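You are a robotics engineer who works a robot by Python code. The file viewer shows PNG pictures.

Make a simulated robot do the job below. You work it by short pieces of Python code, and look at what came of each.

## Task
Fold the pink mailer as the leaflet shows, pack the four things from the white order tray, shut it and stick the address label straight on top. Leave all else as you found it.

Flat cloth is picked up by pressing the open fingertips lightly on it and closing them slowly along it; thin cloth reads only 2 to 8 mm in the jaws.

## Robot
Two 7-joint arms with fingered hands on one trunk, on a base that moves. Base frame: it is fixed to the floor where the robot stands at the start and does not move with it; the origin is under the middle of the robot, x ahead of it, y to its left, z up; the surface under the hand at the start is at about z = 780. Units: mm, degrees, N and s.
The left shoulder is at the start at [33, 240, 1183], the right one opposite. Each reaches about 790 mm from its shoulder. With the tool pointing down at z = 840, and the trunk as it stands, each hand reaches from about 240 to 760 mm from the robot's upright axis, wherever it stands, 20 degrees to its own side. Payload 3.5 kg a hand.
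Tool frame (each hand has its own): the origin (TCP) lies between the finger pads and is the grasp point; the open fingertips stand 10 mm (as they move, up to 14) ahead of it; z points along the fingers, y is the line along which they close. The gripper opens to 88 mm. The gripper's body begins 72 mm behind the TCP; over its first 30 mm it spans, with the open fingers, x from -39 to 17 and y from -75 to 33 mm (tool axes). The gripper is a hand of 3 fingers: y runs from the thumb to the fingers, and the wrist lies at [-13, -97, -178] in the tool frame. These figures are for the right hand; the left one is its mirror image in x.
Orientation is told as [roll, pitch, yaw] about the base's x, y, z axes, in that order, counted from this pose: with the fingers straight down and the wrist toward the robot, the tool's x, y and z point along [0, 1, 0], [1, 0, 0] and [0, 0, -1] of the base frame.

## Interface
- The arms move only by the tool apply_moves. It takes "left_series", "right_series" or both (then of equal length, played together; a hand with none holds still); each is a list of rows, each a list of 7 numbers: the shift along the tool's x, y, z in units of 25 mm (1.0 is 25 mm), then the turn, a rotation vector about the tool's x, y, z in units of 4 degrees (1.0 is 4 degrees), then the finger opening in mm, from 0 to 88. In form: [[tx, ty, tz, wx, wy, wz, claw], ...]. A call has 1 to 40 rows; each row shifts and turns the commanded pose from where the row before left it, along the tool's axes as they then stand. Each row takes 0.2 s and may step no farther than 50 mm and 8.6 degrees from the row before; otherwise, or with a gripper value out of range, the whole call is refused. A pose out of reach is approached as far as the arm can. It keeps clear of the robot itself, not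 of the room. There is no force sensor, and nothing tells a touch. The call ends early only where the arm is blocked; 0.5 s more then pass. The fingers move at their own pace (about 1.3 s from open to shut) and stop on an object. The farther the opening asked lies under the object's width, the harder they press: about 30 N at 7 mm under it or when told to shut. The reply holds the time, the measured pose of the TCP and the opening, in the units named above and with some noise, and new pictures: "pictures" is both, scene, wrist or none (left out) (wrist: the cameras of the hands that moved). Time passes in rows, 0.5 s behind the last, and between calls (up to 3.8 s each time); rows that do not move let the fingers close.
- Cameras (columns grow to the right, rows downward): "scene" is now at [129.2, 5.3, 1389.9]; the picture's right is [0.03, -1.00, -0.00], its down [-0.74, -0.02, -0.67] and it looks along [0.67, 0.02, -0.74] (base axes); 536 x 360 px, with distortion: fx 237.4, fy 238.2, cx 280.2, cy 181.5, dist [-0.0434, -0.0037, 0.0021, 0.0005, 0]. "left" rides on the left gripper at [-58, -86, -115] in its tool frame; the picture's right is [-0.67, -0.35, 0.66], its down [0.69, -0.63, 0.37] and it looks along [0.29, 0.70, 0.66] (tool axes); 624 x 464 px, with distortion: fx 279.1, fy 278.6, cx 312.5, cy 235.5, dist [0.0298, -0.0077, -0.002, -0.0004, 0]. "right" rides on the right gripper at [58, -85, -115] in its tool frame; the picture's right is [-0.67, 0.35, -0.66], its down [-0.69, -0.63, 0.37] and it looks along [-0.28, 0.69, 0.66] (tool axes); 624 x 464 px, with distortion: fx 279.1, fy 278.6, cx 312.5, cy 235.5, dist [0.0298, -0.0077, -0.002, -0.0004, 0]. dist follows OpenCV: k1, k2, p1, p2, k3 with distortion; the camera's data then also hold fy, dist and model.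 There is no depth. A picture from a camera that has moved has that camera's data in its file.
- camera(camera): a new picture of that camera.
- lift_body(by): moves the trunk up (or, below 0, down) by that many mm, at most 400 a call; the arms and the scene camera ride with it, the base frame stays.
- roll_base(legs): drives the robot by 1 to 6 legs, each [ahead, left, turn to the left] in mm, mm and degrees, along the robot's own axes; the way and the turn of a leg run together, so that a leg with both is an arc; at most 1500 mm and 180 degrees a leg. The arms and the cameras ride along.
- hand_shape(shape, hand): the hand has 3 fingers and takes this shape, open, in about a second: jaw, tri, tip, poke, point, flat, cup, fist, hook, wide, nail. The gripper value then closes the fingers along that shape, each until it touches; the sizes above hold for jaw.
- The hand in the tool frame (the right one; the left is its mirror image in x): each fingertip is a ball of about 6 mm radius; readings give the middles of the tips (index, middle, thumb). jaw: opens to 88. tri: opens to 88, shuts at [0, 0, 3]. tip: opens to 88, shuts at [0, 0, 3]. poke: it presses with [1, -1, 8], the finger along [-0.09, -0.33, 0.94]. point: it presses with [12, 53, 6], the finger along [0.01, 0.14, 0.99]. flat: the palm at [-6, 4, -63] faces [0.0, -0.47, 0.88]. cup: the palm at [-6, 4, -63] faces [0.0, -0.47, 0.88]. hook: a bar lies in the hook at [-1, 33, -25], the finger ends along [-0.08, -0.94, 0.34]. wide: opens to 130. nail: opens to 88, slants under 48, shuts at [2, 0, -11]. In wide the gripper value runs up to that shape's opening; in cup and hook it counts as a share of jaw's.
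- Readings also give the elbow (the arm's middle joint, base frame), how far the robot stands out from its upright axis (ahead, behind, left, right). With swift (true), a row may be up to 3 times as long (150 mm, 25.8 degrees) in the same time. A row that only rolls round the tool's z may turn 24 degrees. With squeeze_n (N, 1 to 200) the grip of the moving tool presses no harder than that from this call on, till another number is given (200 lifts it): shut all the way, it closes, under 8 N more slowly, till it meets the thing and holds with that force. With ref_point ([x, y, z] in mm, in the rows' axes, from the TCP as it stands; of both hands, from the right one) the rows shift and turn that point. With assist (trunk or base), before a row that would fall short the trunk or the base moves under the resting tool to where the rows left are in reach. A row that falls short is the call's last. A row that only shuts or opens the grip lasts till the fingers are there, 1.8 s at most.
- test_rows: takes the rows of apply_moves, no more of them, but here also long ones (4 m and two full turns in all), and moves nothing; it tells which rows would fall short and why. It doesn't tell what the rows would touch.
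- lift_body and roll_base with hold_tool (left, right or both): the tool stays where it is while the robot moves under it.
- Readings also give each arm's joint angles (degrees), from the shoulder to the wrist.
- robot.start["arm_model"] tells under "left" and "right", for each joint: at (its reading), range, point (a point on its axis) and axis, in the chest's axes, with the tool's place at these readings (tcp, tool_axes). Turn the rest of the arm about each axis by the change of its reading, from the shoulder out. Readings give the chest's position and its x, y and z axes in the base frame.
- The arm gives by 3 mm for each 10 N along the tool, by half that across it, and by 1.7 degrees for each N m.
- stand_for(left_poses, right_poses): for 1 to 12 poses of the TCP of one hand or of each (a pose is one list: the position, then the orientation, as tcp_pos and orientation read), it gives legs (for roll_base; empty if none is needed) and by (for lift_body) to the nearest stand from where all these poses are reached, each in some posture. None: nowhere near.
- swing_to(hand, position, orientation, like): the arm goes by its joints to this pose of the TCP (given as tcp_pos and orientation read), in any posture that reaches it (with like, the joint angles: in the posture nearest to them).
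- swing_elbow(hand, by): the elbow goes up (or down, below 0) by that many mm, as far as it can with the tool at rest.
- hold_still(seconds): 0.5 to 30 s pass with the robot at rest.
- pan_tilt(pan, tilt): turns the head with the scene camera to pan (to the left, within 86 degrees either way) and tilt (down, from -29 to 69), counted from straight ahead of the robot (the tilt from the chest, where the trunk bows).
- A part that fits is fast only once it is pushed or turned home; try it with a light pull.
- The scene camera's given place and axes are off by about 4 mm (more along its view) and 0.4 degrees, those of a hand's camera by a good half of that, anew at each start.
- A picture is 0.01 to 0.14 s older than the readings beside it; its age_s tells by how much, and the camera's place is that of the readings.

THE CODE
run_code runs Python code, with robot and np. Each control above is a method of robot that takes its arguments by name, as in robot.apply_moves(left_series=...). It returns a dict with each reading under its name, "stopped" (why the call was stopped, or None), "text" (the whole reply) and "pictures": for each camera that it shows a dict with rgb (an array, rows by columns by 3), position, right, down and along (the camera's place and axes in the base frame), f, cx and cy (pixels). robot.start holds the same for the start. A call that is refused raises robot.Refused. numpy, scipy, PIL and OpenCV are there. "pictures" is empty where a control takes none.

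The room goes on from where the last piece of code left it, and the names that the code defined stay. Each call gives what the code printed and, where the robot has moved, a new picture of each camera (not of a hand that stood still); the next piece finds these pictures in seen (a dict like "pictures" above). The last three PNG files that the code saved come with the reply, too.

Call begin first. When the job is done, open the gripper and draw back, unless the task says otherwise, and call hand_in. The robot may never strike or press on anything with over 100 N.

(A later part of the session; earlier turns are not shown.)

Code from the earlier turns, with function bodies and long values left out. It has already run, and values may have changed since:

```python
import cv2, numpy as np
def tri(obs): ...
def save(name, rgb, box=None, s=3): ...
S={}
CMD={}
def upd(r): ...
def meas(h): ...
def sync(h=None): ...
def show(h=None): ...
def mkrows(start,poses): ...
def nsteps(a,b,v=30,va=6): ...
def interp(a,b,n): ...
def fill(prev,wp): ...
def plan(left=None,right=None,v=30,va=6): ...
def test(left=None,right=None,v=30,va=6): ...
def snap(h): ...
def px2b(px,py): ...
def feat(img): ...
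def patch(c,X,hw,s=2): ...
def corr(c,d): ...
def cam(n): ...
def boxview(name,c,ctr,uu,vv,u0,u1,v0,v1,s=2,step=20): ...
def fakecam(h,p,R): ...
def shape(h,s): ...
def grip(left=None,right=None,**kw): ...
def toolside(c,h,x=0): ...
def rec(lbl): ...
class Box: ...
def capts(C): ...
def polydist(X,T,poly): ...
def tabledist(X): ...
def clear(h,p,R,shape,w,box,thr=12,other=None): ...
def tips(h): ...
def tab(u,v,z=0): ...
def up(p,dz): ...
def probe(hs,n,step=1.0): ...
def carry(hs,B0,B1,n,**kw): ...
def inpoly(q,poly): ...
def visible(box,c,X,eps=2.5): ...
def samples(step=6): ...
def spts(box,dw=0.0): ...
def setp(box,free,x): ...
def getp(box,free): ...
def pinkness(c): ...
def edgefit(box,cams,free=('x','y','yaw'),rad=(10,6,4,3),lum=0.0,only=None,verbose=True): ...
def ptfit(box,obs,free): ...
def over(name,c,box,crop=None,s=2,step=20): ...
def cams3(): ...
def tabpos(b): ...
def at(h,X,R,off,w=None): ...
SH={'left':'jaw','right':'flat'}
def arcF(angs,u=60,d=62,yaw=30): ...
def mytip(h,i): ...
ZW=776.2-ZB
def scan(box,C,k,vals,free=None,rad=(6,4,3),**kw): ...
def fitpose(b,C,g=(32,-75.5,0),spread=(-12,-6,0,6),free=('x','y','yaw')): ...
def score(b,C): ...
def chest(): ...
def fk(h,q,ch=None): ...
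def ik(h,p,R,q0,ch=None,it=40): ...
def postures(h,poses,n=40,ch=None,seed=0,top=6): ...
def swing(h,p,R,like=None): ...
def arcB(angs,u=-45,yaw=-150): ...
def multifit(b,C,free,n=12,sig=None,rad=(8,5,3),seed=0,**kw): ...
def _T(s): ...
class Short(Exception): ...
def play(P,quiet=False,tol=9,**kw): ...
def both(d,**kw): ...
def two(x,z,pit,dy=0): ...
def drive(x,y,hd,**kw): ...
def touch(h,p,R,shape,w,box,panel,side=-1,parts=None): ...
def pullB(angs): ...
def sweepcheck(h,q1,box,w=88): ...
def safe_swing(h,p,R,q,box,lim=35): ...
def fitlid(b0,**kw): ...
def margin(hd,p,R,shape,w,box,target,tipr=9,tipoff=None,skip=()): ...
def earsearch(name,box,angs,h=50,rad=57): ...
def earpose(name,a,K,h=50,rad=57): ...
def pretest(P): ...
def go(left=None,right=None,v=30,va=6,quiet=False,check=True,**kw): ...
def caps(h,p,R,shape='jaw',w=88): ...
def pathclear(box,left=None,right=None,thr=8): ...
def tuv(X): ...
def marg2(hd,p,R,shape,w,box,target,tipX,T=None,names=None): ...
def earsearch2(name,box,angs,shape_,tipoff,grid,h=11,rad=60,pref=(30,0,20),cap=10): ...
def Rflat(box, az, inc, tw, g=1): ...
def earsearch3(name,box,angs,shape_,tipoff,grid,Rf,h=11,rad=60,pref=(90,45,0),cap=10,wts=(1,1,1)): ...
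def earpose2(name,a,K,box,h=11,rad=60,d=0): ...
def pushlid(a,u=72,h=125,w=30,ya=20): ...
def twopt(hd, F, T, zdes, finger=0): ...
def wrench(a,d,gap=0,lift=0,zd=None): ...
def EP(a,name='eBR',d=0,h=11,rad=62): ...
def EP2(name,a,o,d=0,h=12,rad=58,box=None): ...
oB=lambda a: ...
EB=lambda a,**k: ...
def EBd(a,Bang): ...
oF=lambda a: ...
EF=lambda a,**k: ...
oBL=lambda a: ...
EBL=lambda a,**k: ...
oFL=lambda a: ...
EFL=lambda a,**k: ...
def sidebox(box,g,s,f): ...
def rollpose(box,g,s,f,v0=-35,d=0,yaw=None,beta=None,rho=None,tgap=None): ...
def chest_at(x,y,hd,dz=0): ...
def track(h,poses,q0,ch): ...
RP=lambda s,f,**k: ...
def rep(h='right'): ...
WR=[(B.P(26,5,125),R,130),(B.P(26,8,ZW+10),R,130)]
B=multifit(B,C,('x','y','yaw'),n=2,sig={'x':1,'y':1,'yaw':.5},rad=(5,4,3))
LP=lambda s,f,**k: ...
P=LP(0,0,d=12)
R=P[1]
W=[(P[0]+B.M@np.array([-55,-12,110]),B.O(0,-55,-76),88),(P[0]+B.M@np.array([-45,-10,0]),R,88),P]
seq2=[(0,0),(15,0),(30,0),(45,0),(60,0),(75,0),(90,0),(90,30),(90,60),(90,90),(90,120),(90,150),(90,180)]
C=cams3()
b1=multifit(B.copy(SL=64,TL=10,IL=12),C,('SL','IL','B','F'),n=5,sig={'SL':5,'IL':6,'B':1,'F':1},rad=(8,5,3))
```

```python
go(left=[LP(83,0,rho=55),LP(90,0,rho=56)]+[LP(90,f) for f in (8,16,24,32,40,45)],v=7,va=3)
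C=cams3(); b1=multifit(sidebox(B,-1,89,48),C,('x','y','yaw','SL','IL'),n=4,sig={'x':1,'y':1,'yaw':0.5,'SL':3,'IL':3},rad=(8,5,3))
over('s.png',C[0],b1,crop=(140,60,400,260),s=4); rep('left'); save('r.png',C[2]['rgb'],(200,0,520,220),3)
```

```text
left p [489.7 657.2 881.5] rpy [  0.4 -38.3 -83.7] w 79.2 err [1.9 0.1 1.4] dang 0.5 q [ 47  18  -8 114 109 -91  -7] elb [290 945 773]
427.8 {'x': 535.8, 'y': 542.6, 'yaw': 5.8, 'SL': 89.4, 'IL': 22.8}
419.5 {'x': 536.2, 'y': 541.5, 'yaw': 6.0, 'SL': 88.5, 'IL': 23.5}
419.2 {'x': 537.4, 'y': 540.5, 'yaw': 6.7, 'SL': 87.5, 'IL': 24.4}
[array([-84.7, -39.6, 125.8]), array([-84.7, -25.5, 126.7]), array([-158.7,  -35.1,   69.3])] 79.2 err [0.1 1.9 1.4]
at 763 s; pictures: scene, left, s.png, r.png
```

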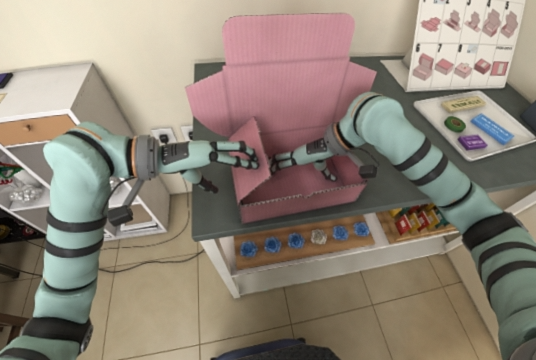

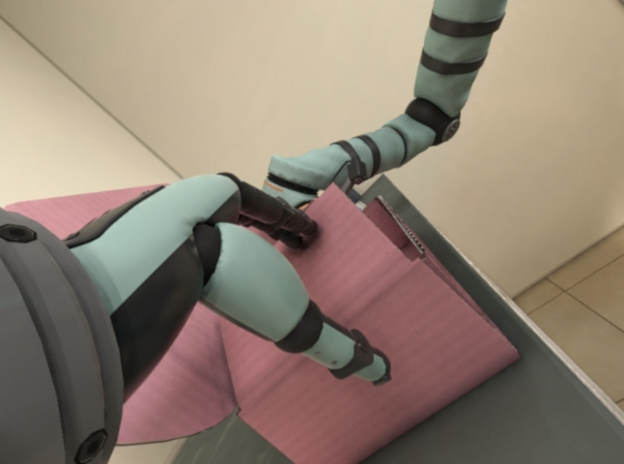

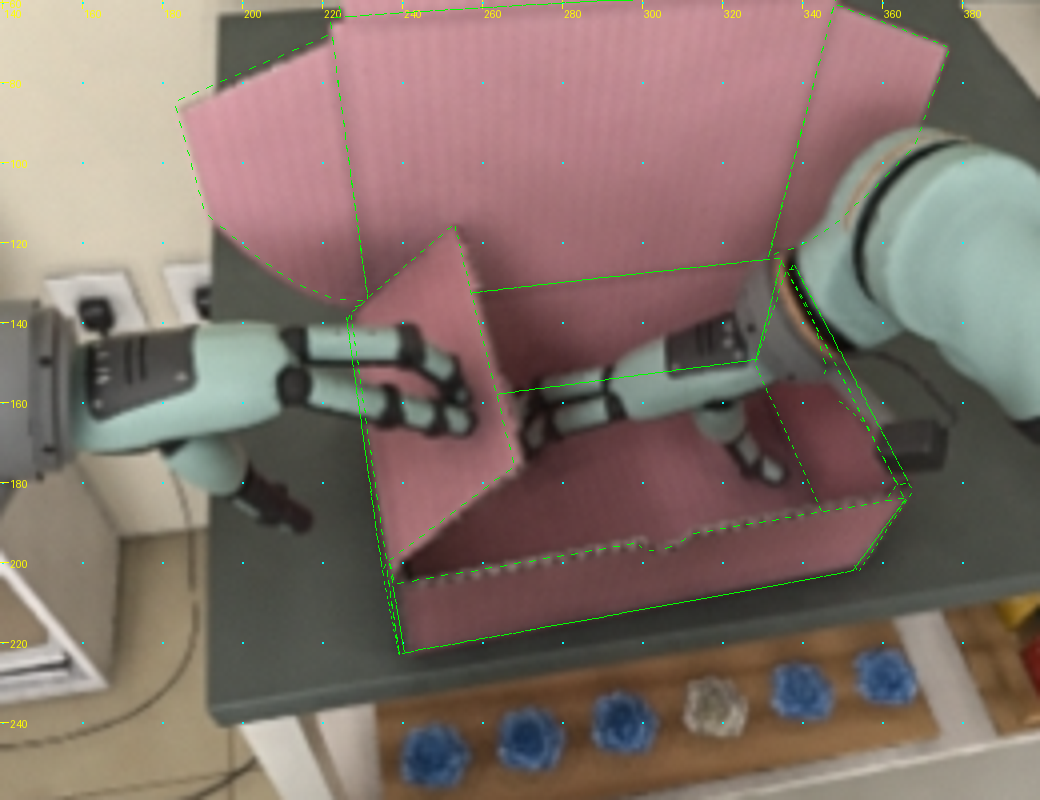

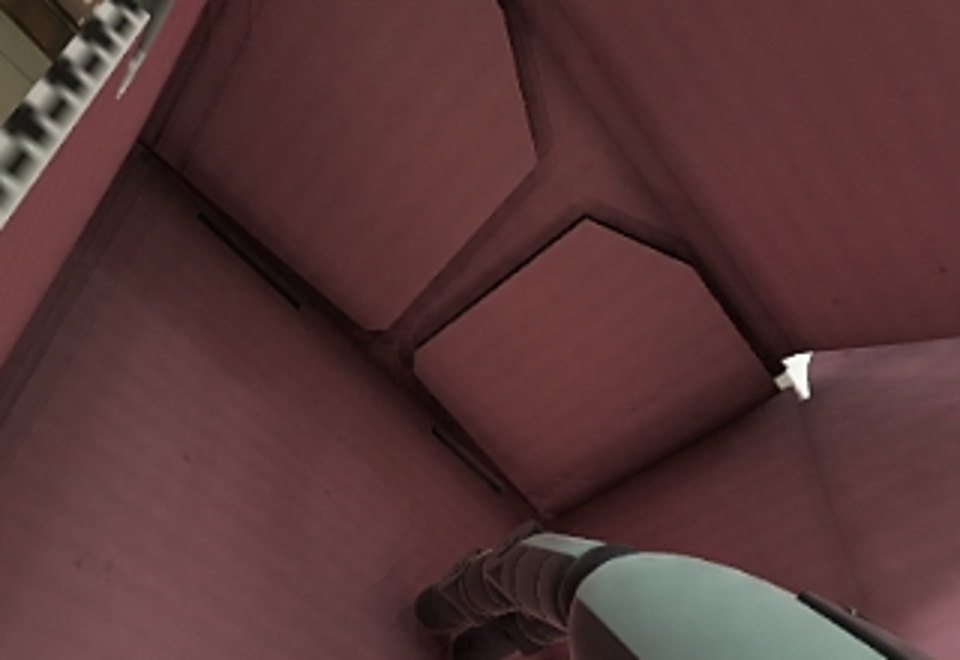

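```python
B.x,B.y,B.yaw=537.5,540.0,6.3
go(left=[LP(90,f) for f in (55,65,75,85,95,105)],v=8,va=4); rep('left')
go(left=[LP(90,f) for f in (115,125,135)],v=8,va=4); rep('left')
C=cams3(); save('s.png',C[0]['rgb'],(190,110,330,240),6); save('r.png',C[2]['rgb'],(200,0,520,240),3)
```

```text
left p [490.9 634.  847.6] rpy [  0.3 -19.9 -83.6] w 54.4 err [1.  0.4 0.6] dang 0.4 q [ 56  21 -20 112 102 -98   6] elb [326 944 808]
[array([-65.9, -40.8,  72.7]), array([-66.8, -26.7,  73.8]), array([-128.7,  -35.7,   51.7])] 54.4 err [-0.3  1.   0.6]
left p [488.6 638.1 831.3] rpy [ -0.1  -9.9 -83.6] w 38.8 err [-0.8 -0.3  0.7] dang 0.2 q [  61   24  -26  111  102 -103   13] elb [344 951 826]
[array([-77.2, -42.3,  50.5]), array([-76.3, -28.9,  51.4]), array([-126.3,  -37.8,   43.7])] 38.8 err [ 0.2 -0.8  0.7]
at 765 s; pictures: scene, left, s.png, r.png
```

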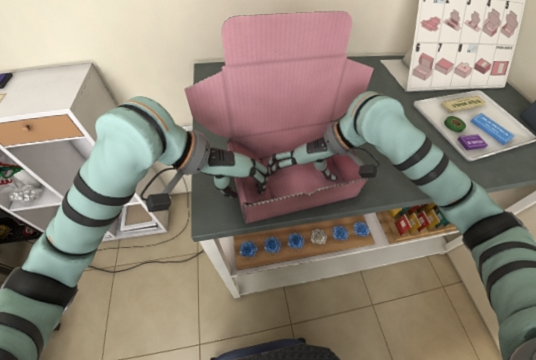

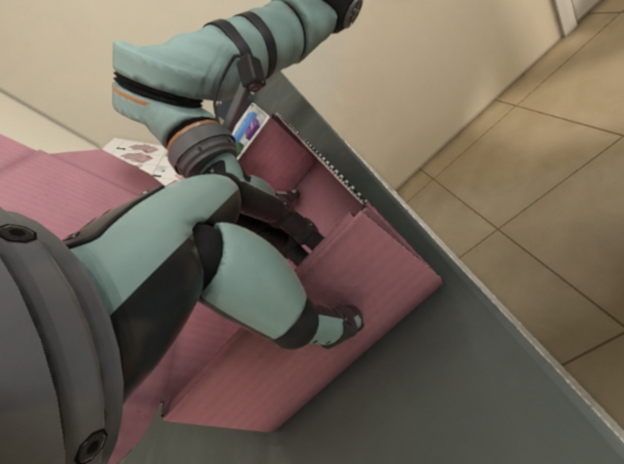

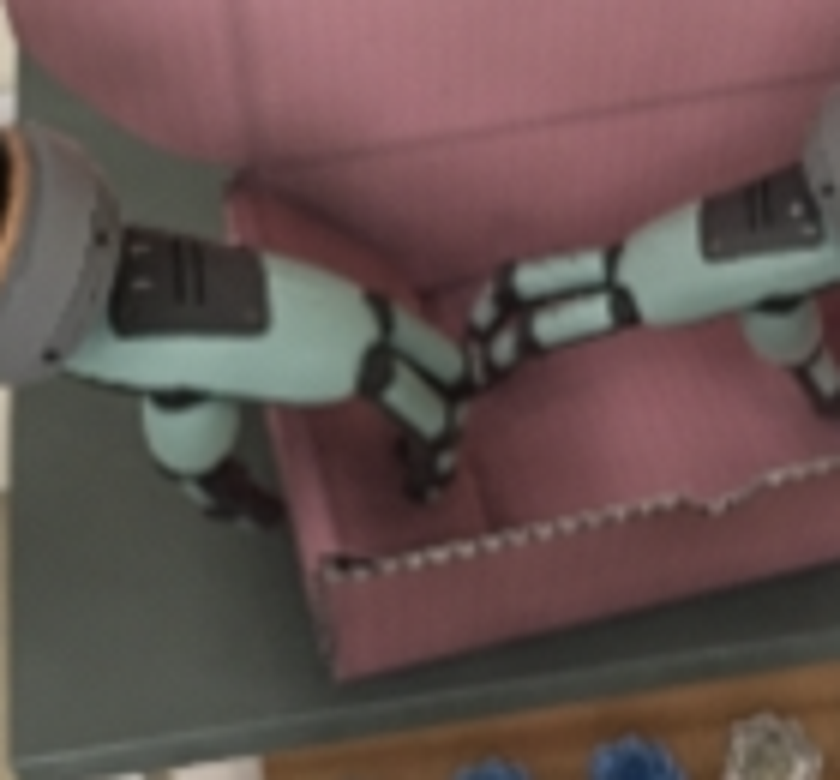

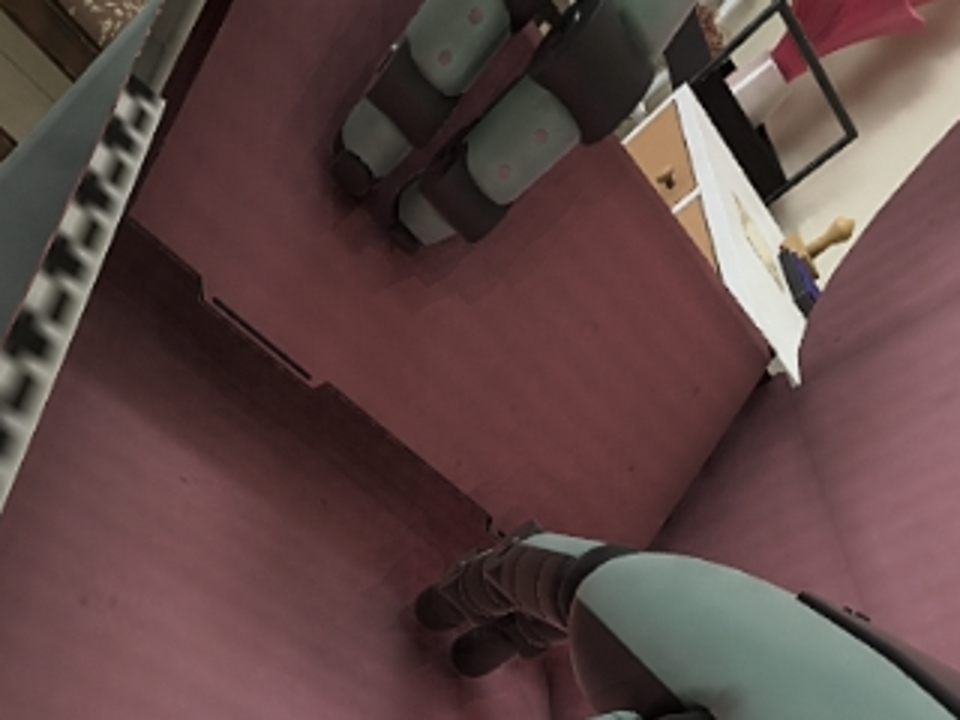

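```python
go(left=[LP(90,f) for f in (145,155,165,173,180)],v=7,va=3); rep('left')
c=cam('right'); save('a.png',c['rgb'],(220,20,420,200),4.5)
grip(left=0,squeeze_n=200); r=upd(robot.hold_still(seconds=1)); rep('left')
c=cam('right'); save('r.png',c['rgb'],(220,20,420,200),4.5)
```

```text
left p [488.8 649.2 820.7] rpy [  0.2  -0.3 -83.6] w 28.2 err [ 1.  -3.6  2.5] dang 0.4 q [  65   27  -31  109  104 -109   19] elb [360 956 846]
[array([-93. , -41.6,  35.3]), array([-93.1, -27.2,  37.2]), array([-124.9,  -38.1,   39.1])] 28.2 err [3.7 0.6 2.5]
[array([-94.3, -42. ,  35.9]), array([-94.8, -27.2,  37.9]), array([-122.5,  -37.6,   38.9])] 25.5 err [3.4 0.7 2.4]
at 769 s; pictures: scene, left, a.png, r.png
```

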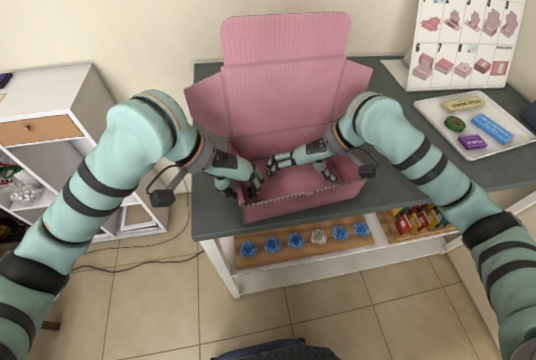

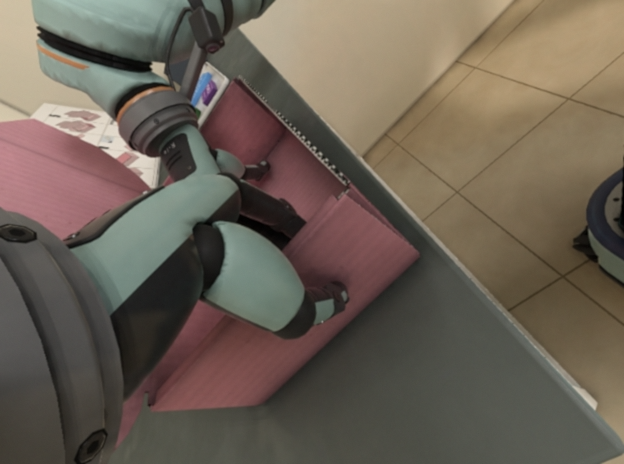

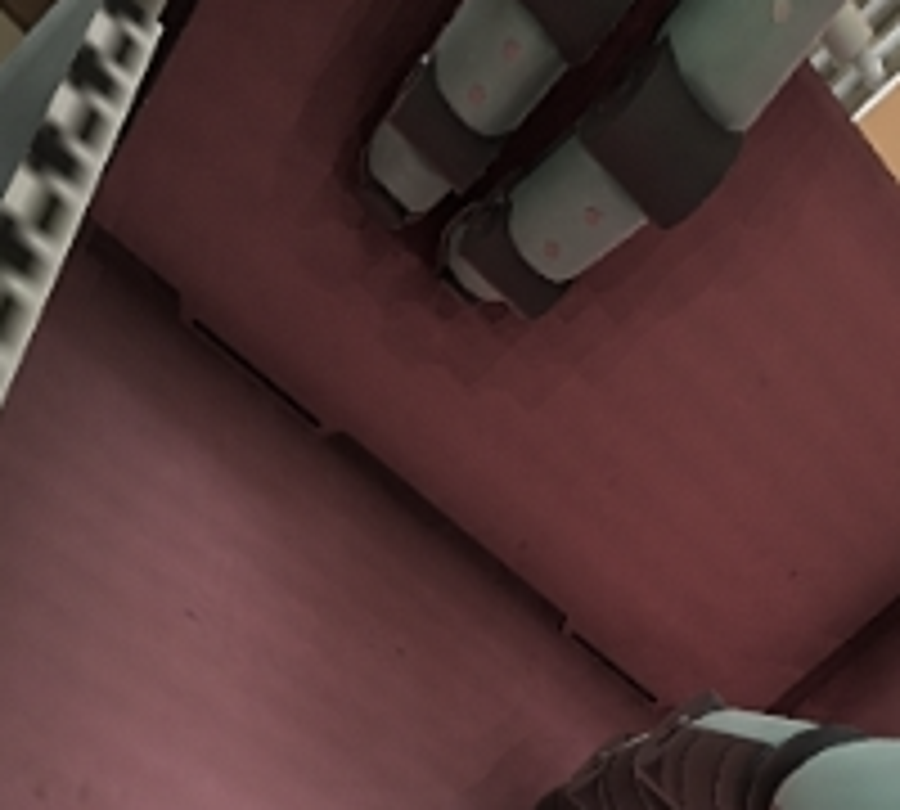

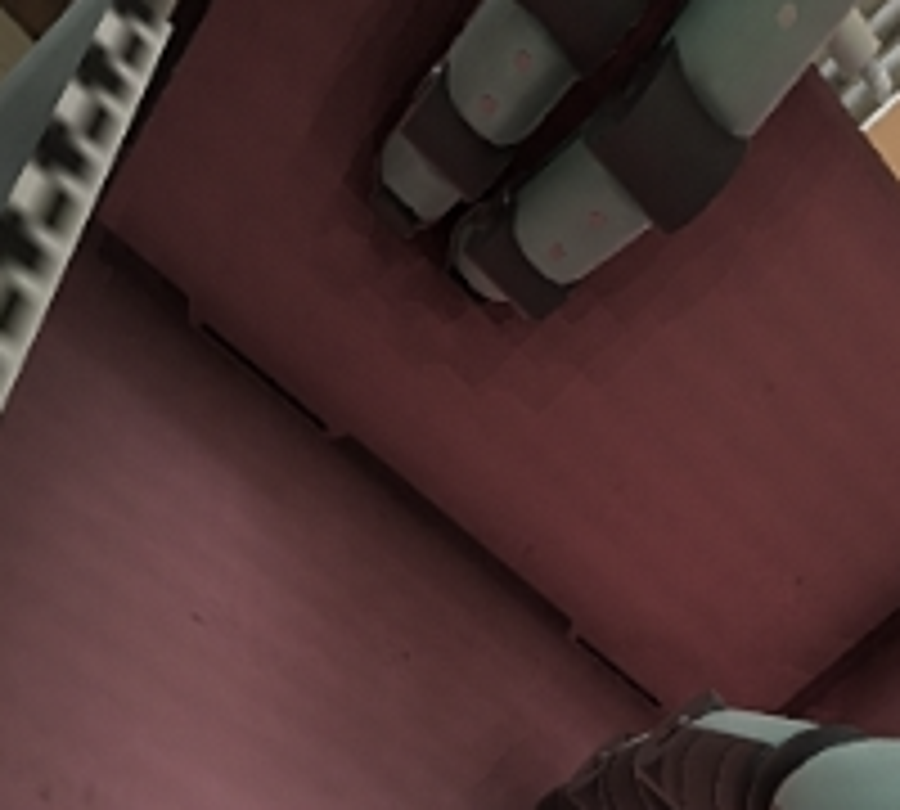

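```python
print(S['left_fingertips'])
grip(left=4); grip(left=0,squeeze_n=200); r=upd(robot.hold_still(seconds=1.5)); rep('left'); rep('right'); print(S['left_fingertips'])
c=cam('right'); save('r.png',c['rgb'],(220,20,420,200),4.5)
c=cam('left'); save('l.png',c['rgb'],(130,120,450,420),3)
```

```text
[[-5.7, 19.9, 3.1], [9.1, 19.3, 1.2], [-1.3, -8.3, -0.1]]
[array([-95.1, -42.2,  35.3]), array([-94.7, -26.3,  36.8]), array([-122.5,  -37.5,   39. ])] 23.4 err [3.4 0.8 2.5]
[array([-41.5,  24.4,   8.2]), array([-39.2,  38.6,   6.3]), array([ 93.3, -14.4,   5.8])] 130.0 err [-1.8 -0.3  7. ]
[[-6.0, 19.0, 3.9], [9.9, 19.5, 2.4], [-1.3, -8.3, -0.1]]
at 771 s; pictures: scene, r.png, l.png
```

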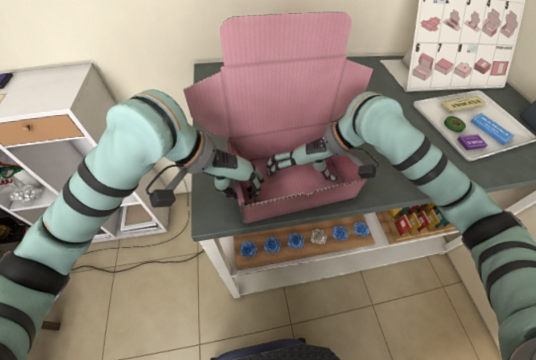

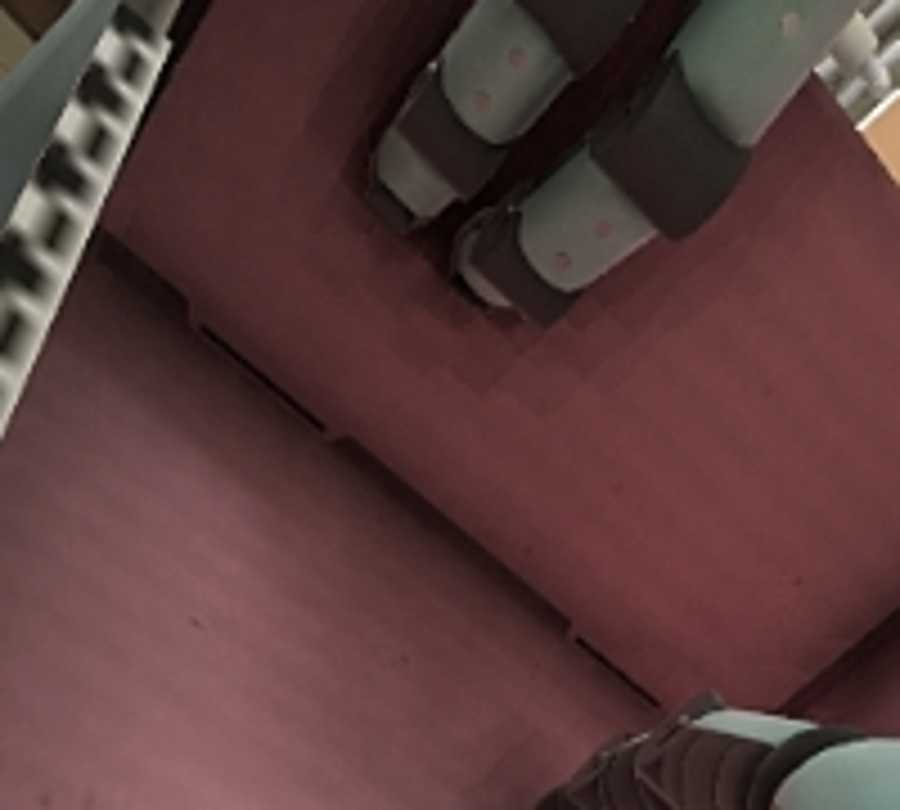

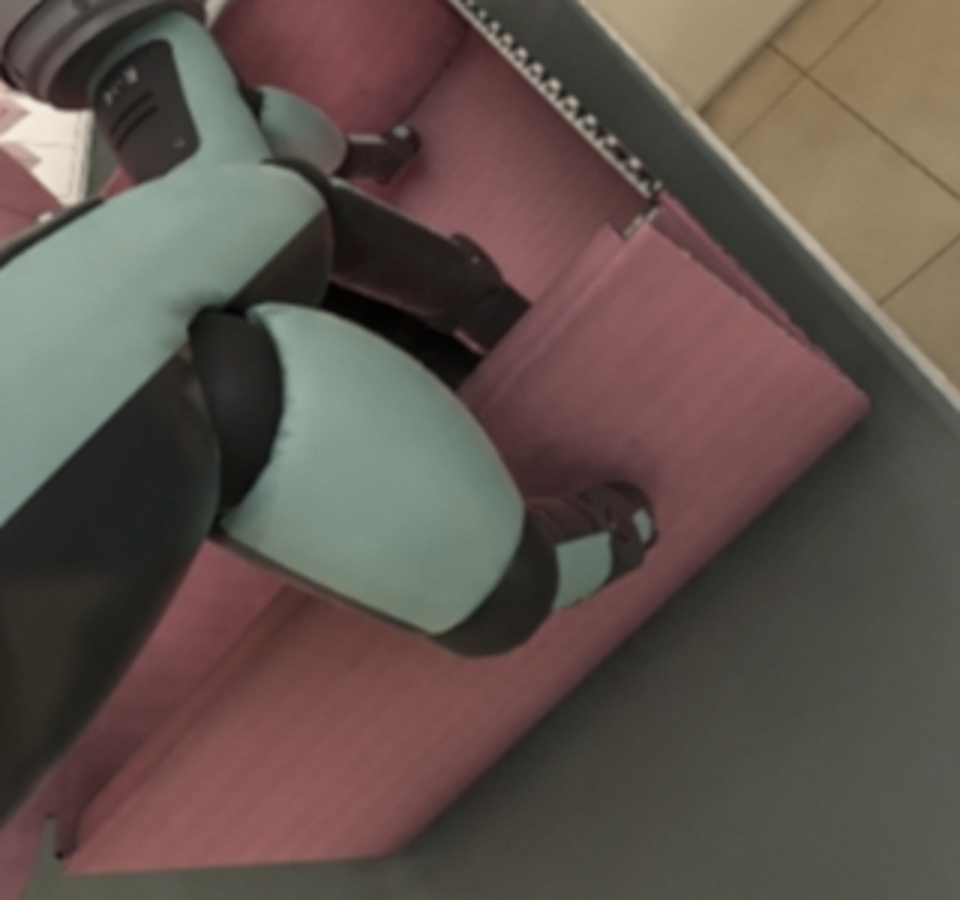

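```python
p0=CMD['left'][0].copy()
for dz,be in [(3,4),(5,8),(6,13),(7,18)]:
    go(left=[(up(p0,dz),B.O(0,-be,-90),0)],v=3,va=2,quiet=True); r=upd(robot.hold_still(seconds=0.5)); rep('left')
    if abs(B.inv(tips('left')[0])[0])>105: break
rep('right')
c=cam('right'); save('r.png',c['rgb'],(220,20,420,200),4.5)
c=cam('left'); save('l.png',c['rgb'],(130,120,450,420),3)
```

```text
[array([-105.6,  -41.9,   38.9]), array([-104.,  -25.,   39.]), array([-121.2,  -34.2,   39.8])] 16.8 err [ 0.8  2.8 -0.1]
[array([-41.8,  24.7,   8.7]), array([-38. ,  39.3,   6.8]), array([ 95. , -13.6,   5.9])] 129.3 err [-2.1  0.1  7.3]
at 773 s; pictures: scene, left, r.png, l.png
```

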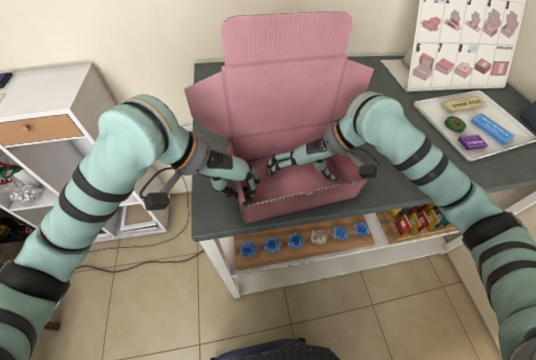

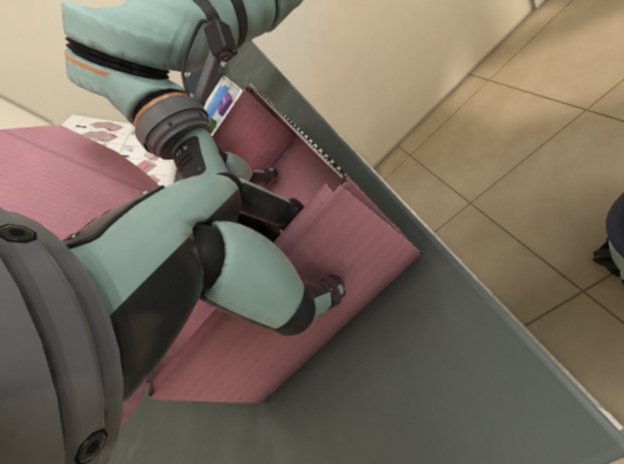

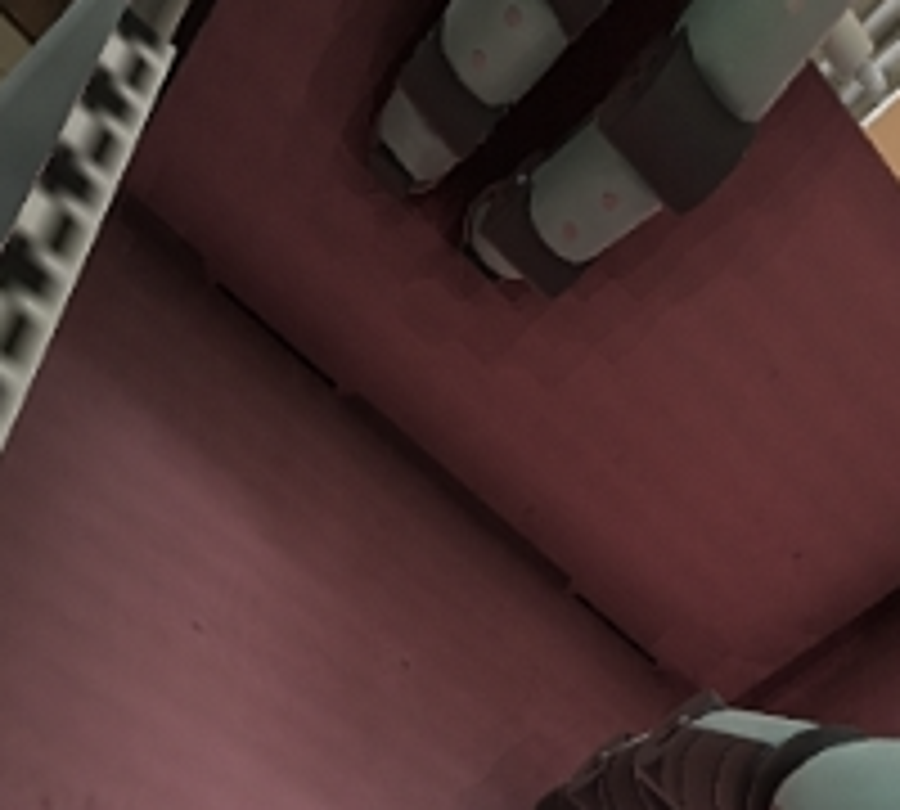

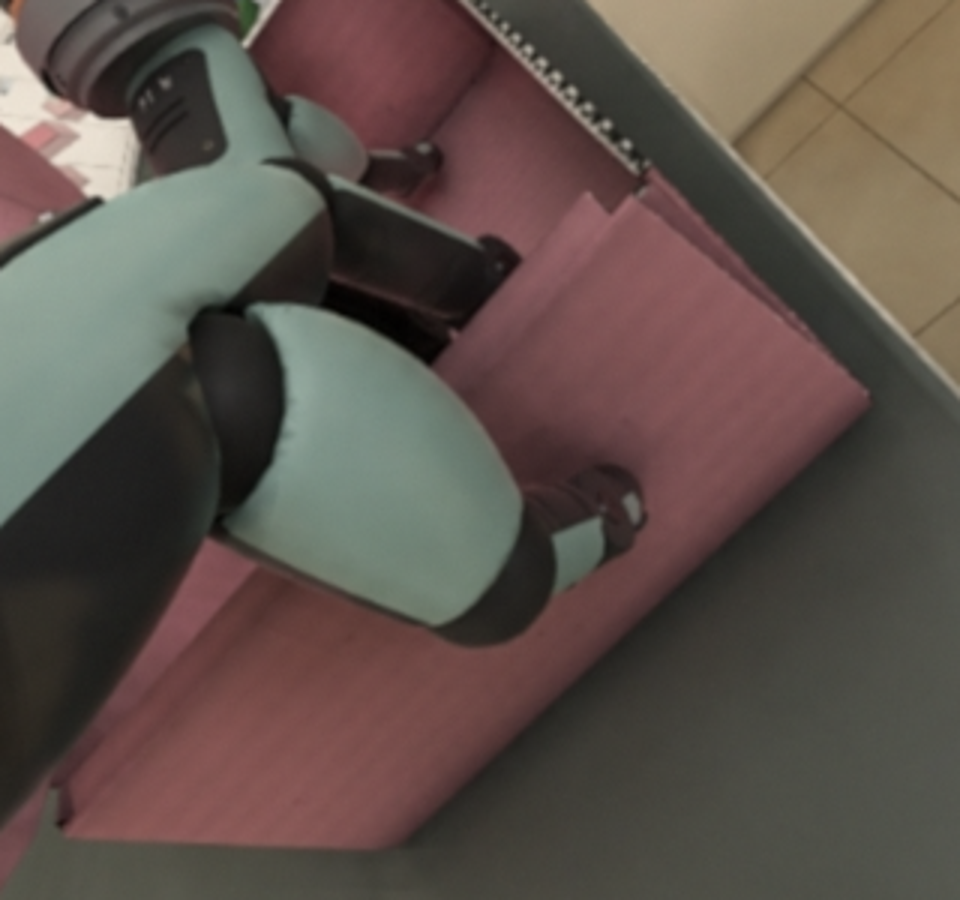

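```python
for du,dz,be in [(2,4,6),(4,4.5,7)]:
    go(left=[(up(p0,dz)+B.M@np.array([-du,0,0]),B.O(0,-be,-90),0)],v=3,va=2,quiet=True); r=upd(robot.hold_still(seconds=0.6)); rep('left')
    c=cam('right'); save('r%d.png'%du,c['rgb'],(220,20,420,200),4.5)
rep('right')
```

```text
[array([-108.3,  -38.5,   36.2]), array([-108.1,  -26.7,   37.4]), array([-123.8,  -35.5,   40.2])] 12.1 err [-1.1  1.7 -2.3]
[array([-106.3,  -37.7,   38.1]), array([-107.8,  -26.7,   38.8]), array([-123.3,  -35.1,   41.4])] 12.1 err [ 1.4  2.1 -1.5]
[array([-41.1,  25.7,   9.8]), array([-37.6,  39.3,   7.5]), array([ 94.2, -14. ,   7.5])] 130.2 err [-1.4  1.1  8.5]
at 775 s; pictures: scene, left, r2.png, r4.png
```

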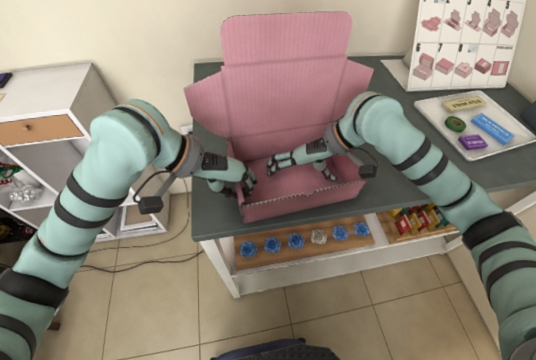

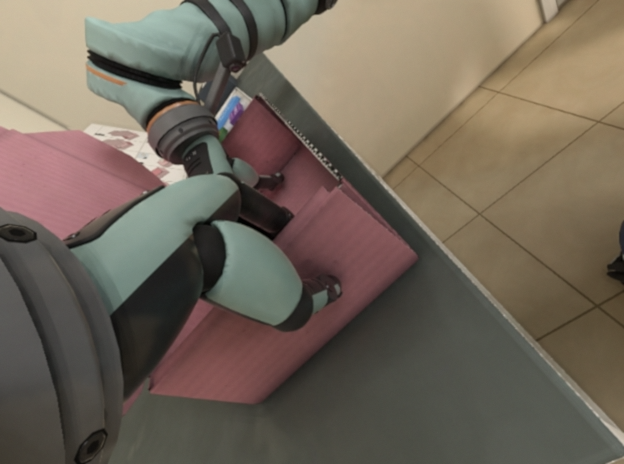

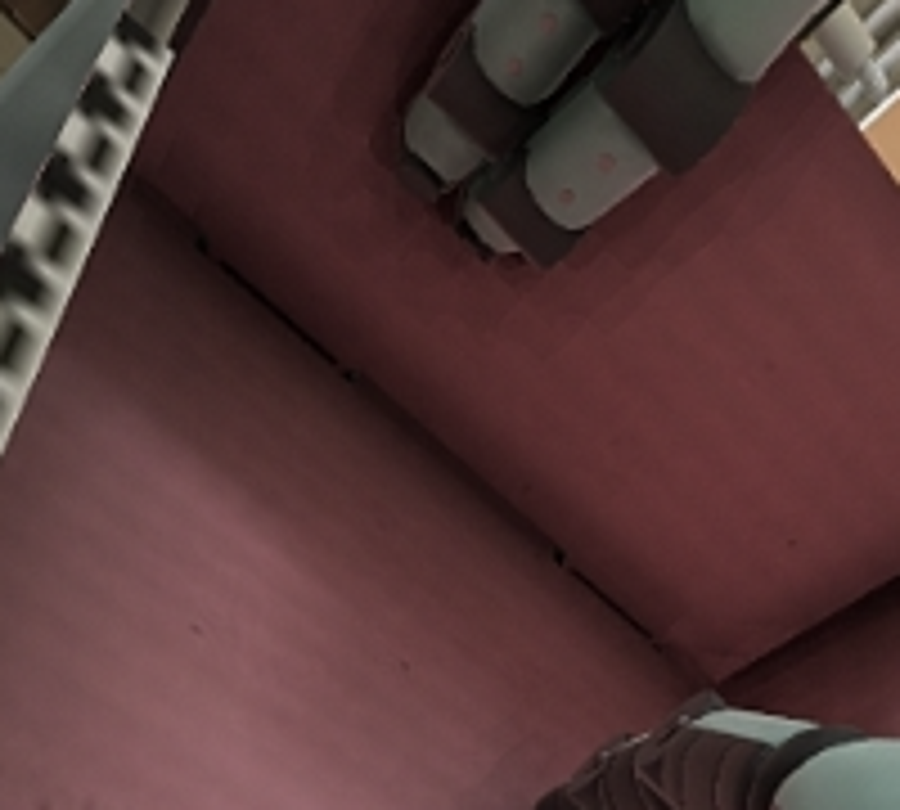

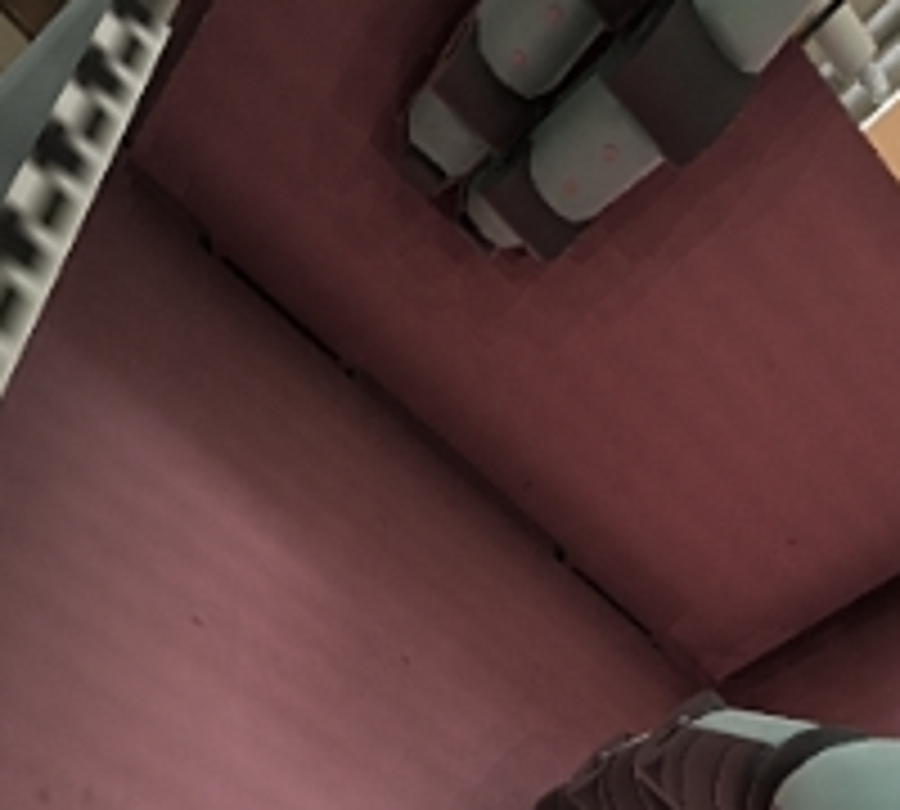

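```python
go(left=[(up(p0,1)+B.M@np.array([-2,0,0]),B.O(0,0,-90),0)],v=2,va=2,quiet=True); r=upd(robot.hold_still(seconds=0.6)); rep('left')
c=cam('right'); save('a.png',c['rgb'],(220,20,420,200),4.5)
grip(left=16); r=upd(robot.hold_still(seconds=0.5)); rep('left')
grip(left=34); r=upd(robot.hold_still(seconds=1)); rep('left')
c=cam('right'); save('r.png',c['rgb'],(220,20,420,200),4.5)
c=cam('left'); save('l.png',c['rgb'],(130,120,450,420),3)
```

```text
[array([-107.9,  -39.4,   38. ]), array([-106.9,  -27.8,   38.1]), array([-123.6,  -36.2,   39.8])] 12.5 err [-0.3  0.4  2.3]
[array([-104.1,  -39.1,   36.6]), array([-104.4,  -26.5,   36.3]), array([-124.4,  -35.9,   37.8])] 18.1 err [0.6 1.5 0.7]
[array([-96.7, -41.1,  34.8]), array([-95.7, -26.5,  34.1]), array([-143. ,  -35.9,   35.8])] 34.5 err [0.3 1.7 0.3]
at 780 s; pictures: scene, left, a.png, r.png, l.png
```

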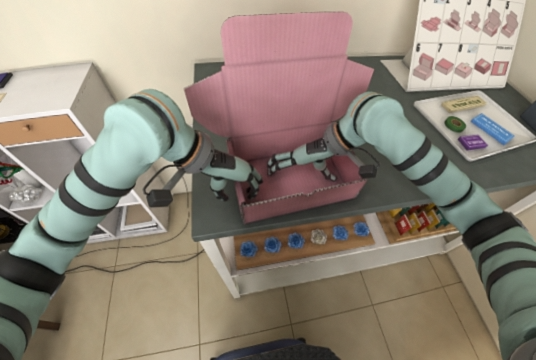

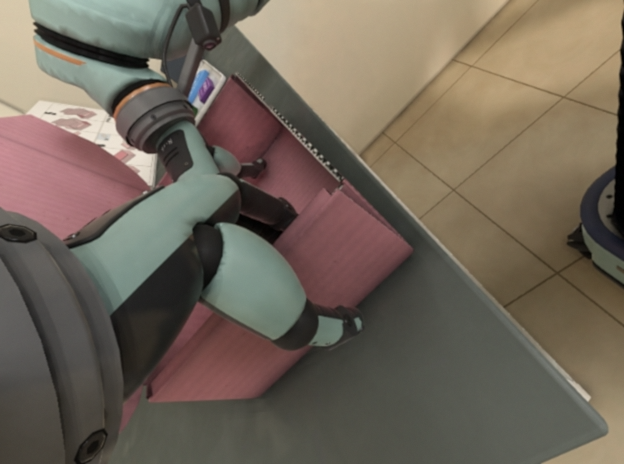

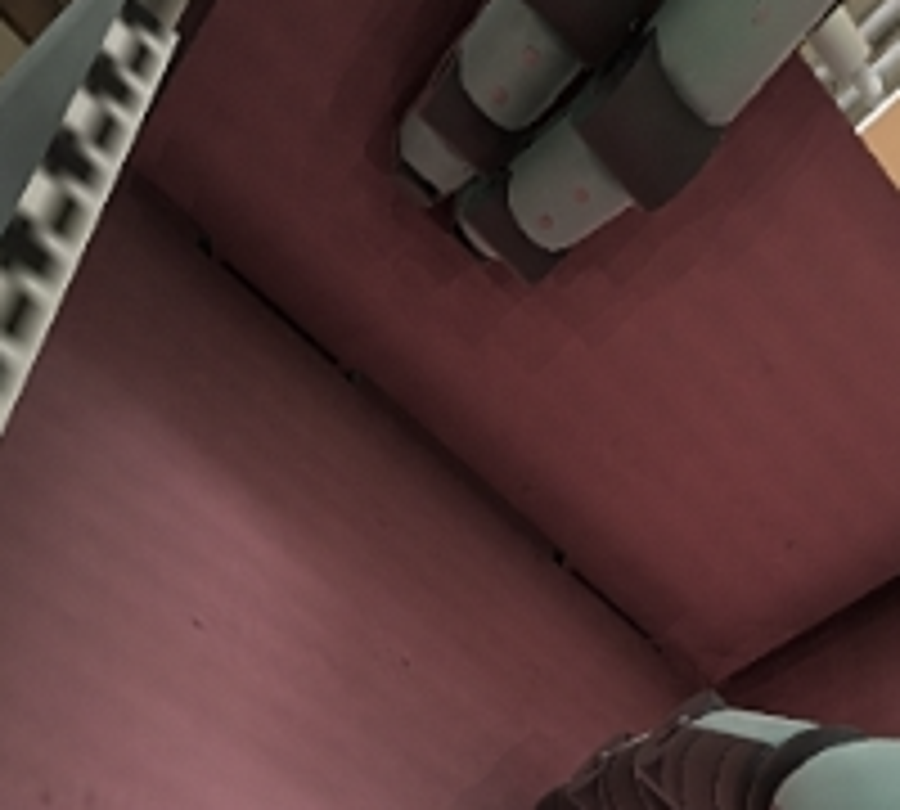

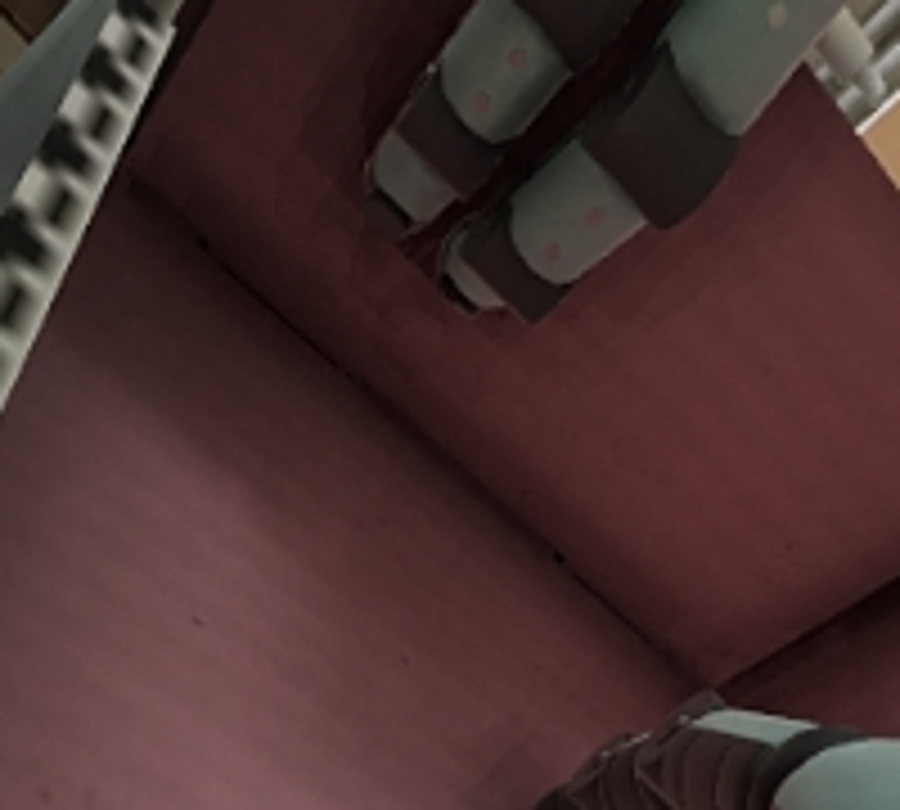

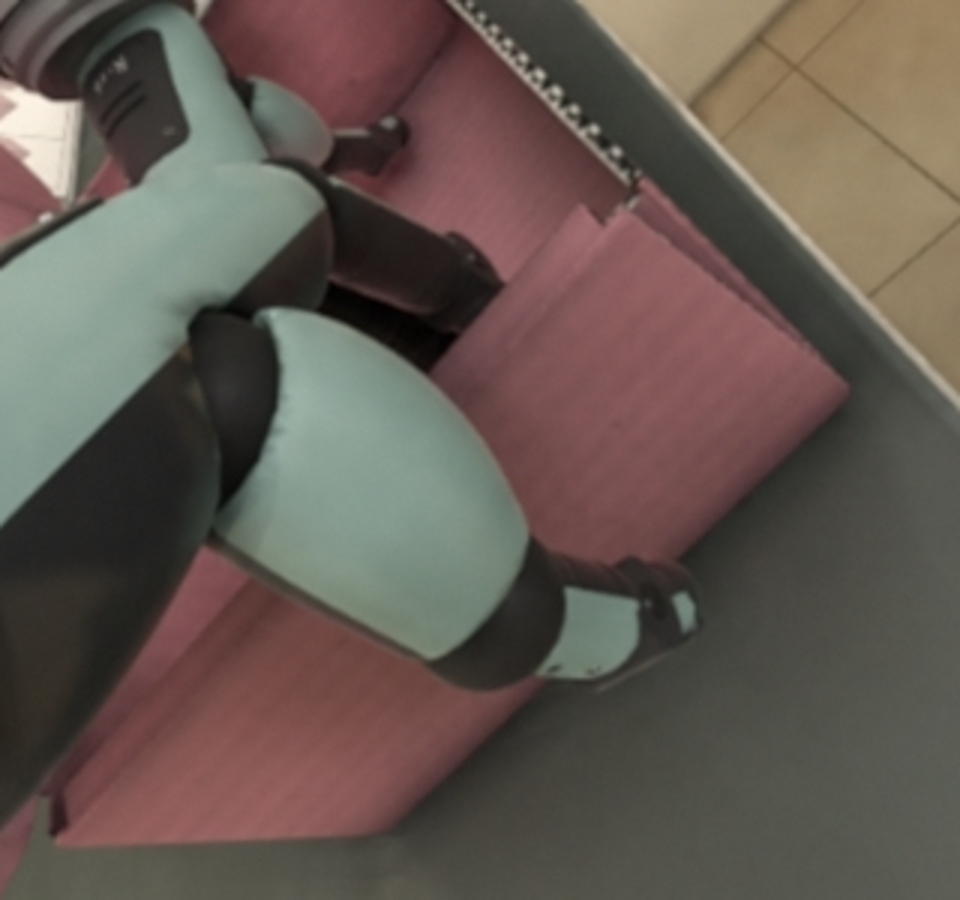

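```python
B=sidebox(B,-1,90,180); B.a.update(eFL=90,eBL=90,B=87)
go(right=[(up(CMD['right'][0],16),)],v=5,quiet=True)
go(left=[(B.P(-118,8,42),B.O(0,0,-90),36)],v=12,quiet=True)
W=[(B.P(26,5,125),),(B.P(110,5,140),B.O(0,0,85),130)]
pathclear(B,right=W,thr=12); go(right=W,v=20)
shape('right','jaw'); SH['right']='jaw'; sync('right'); CMD['right'][2]=40; grip(right=40,squeeze_n=20)
C=cams3(); B=multifit(B,C,('x','y','yaw','B','F','lid'),n=3,sig={'x':1,'y':1,'yaw':.5,'B':1,'F':1,'lid':1},rad=(6,4,3)); over('s.png',C[0],B,crop=(170,0,400,240),s=4); over('r.png',C[2],B,s=1.5)
```

```text
clear: {('right', 'IR'): (('thumb', 10.8), '1/19'), ('right', 'hand'): (('index', 'mid', 25.0), '5/19')}
right p [556.4 434.4 924.5] rpy [ 0.1  0.  91.3] w 130.0 err [1.9 3.2 2.8] dang 0.1 q [  66   66  -18   99  145 -114   -3] elb [365 189 966]
565.1 {'x': 539.9, 'y': 541.1, 'yaw': 7.7, 'B': 83.8, 'F': 87.5, 'lid': 4.3}
562.9 {'x': 533.8, 'y': 540.3, 'yaw': 8.1, 'B': 81.5, 'F': 92.3, 'lid': 5.2}
545.4 {'x': 537.7, 'y': 539.6, 'yaw': 8.2, 'B': 85.0, 'F': 89.4, 'lid': 1.8}
at 789 s; pictures: scene, right, left, s.png, r.png
```

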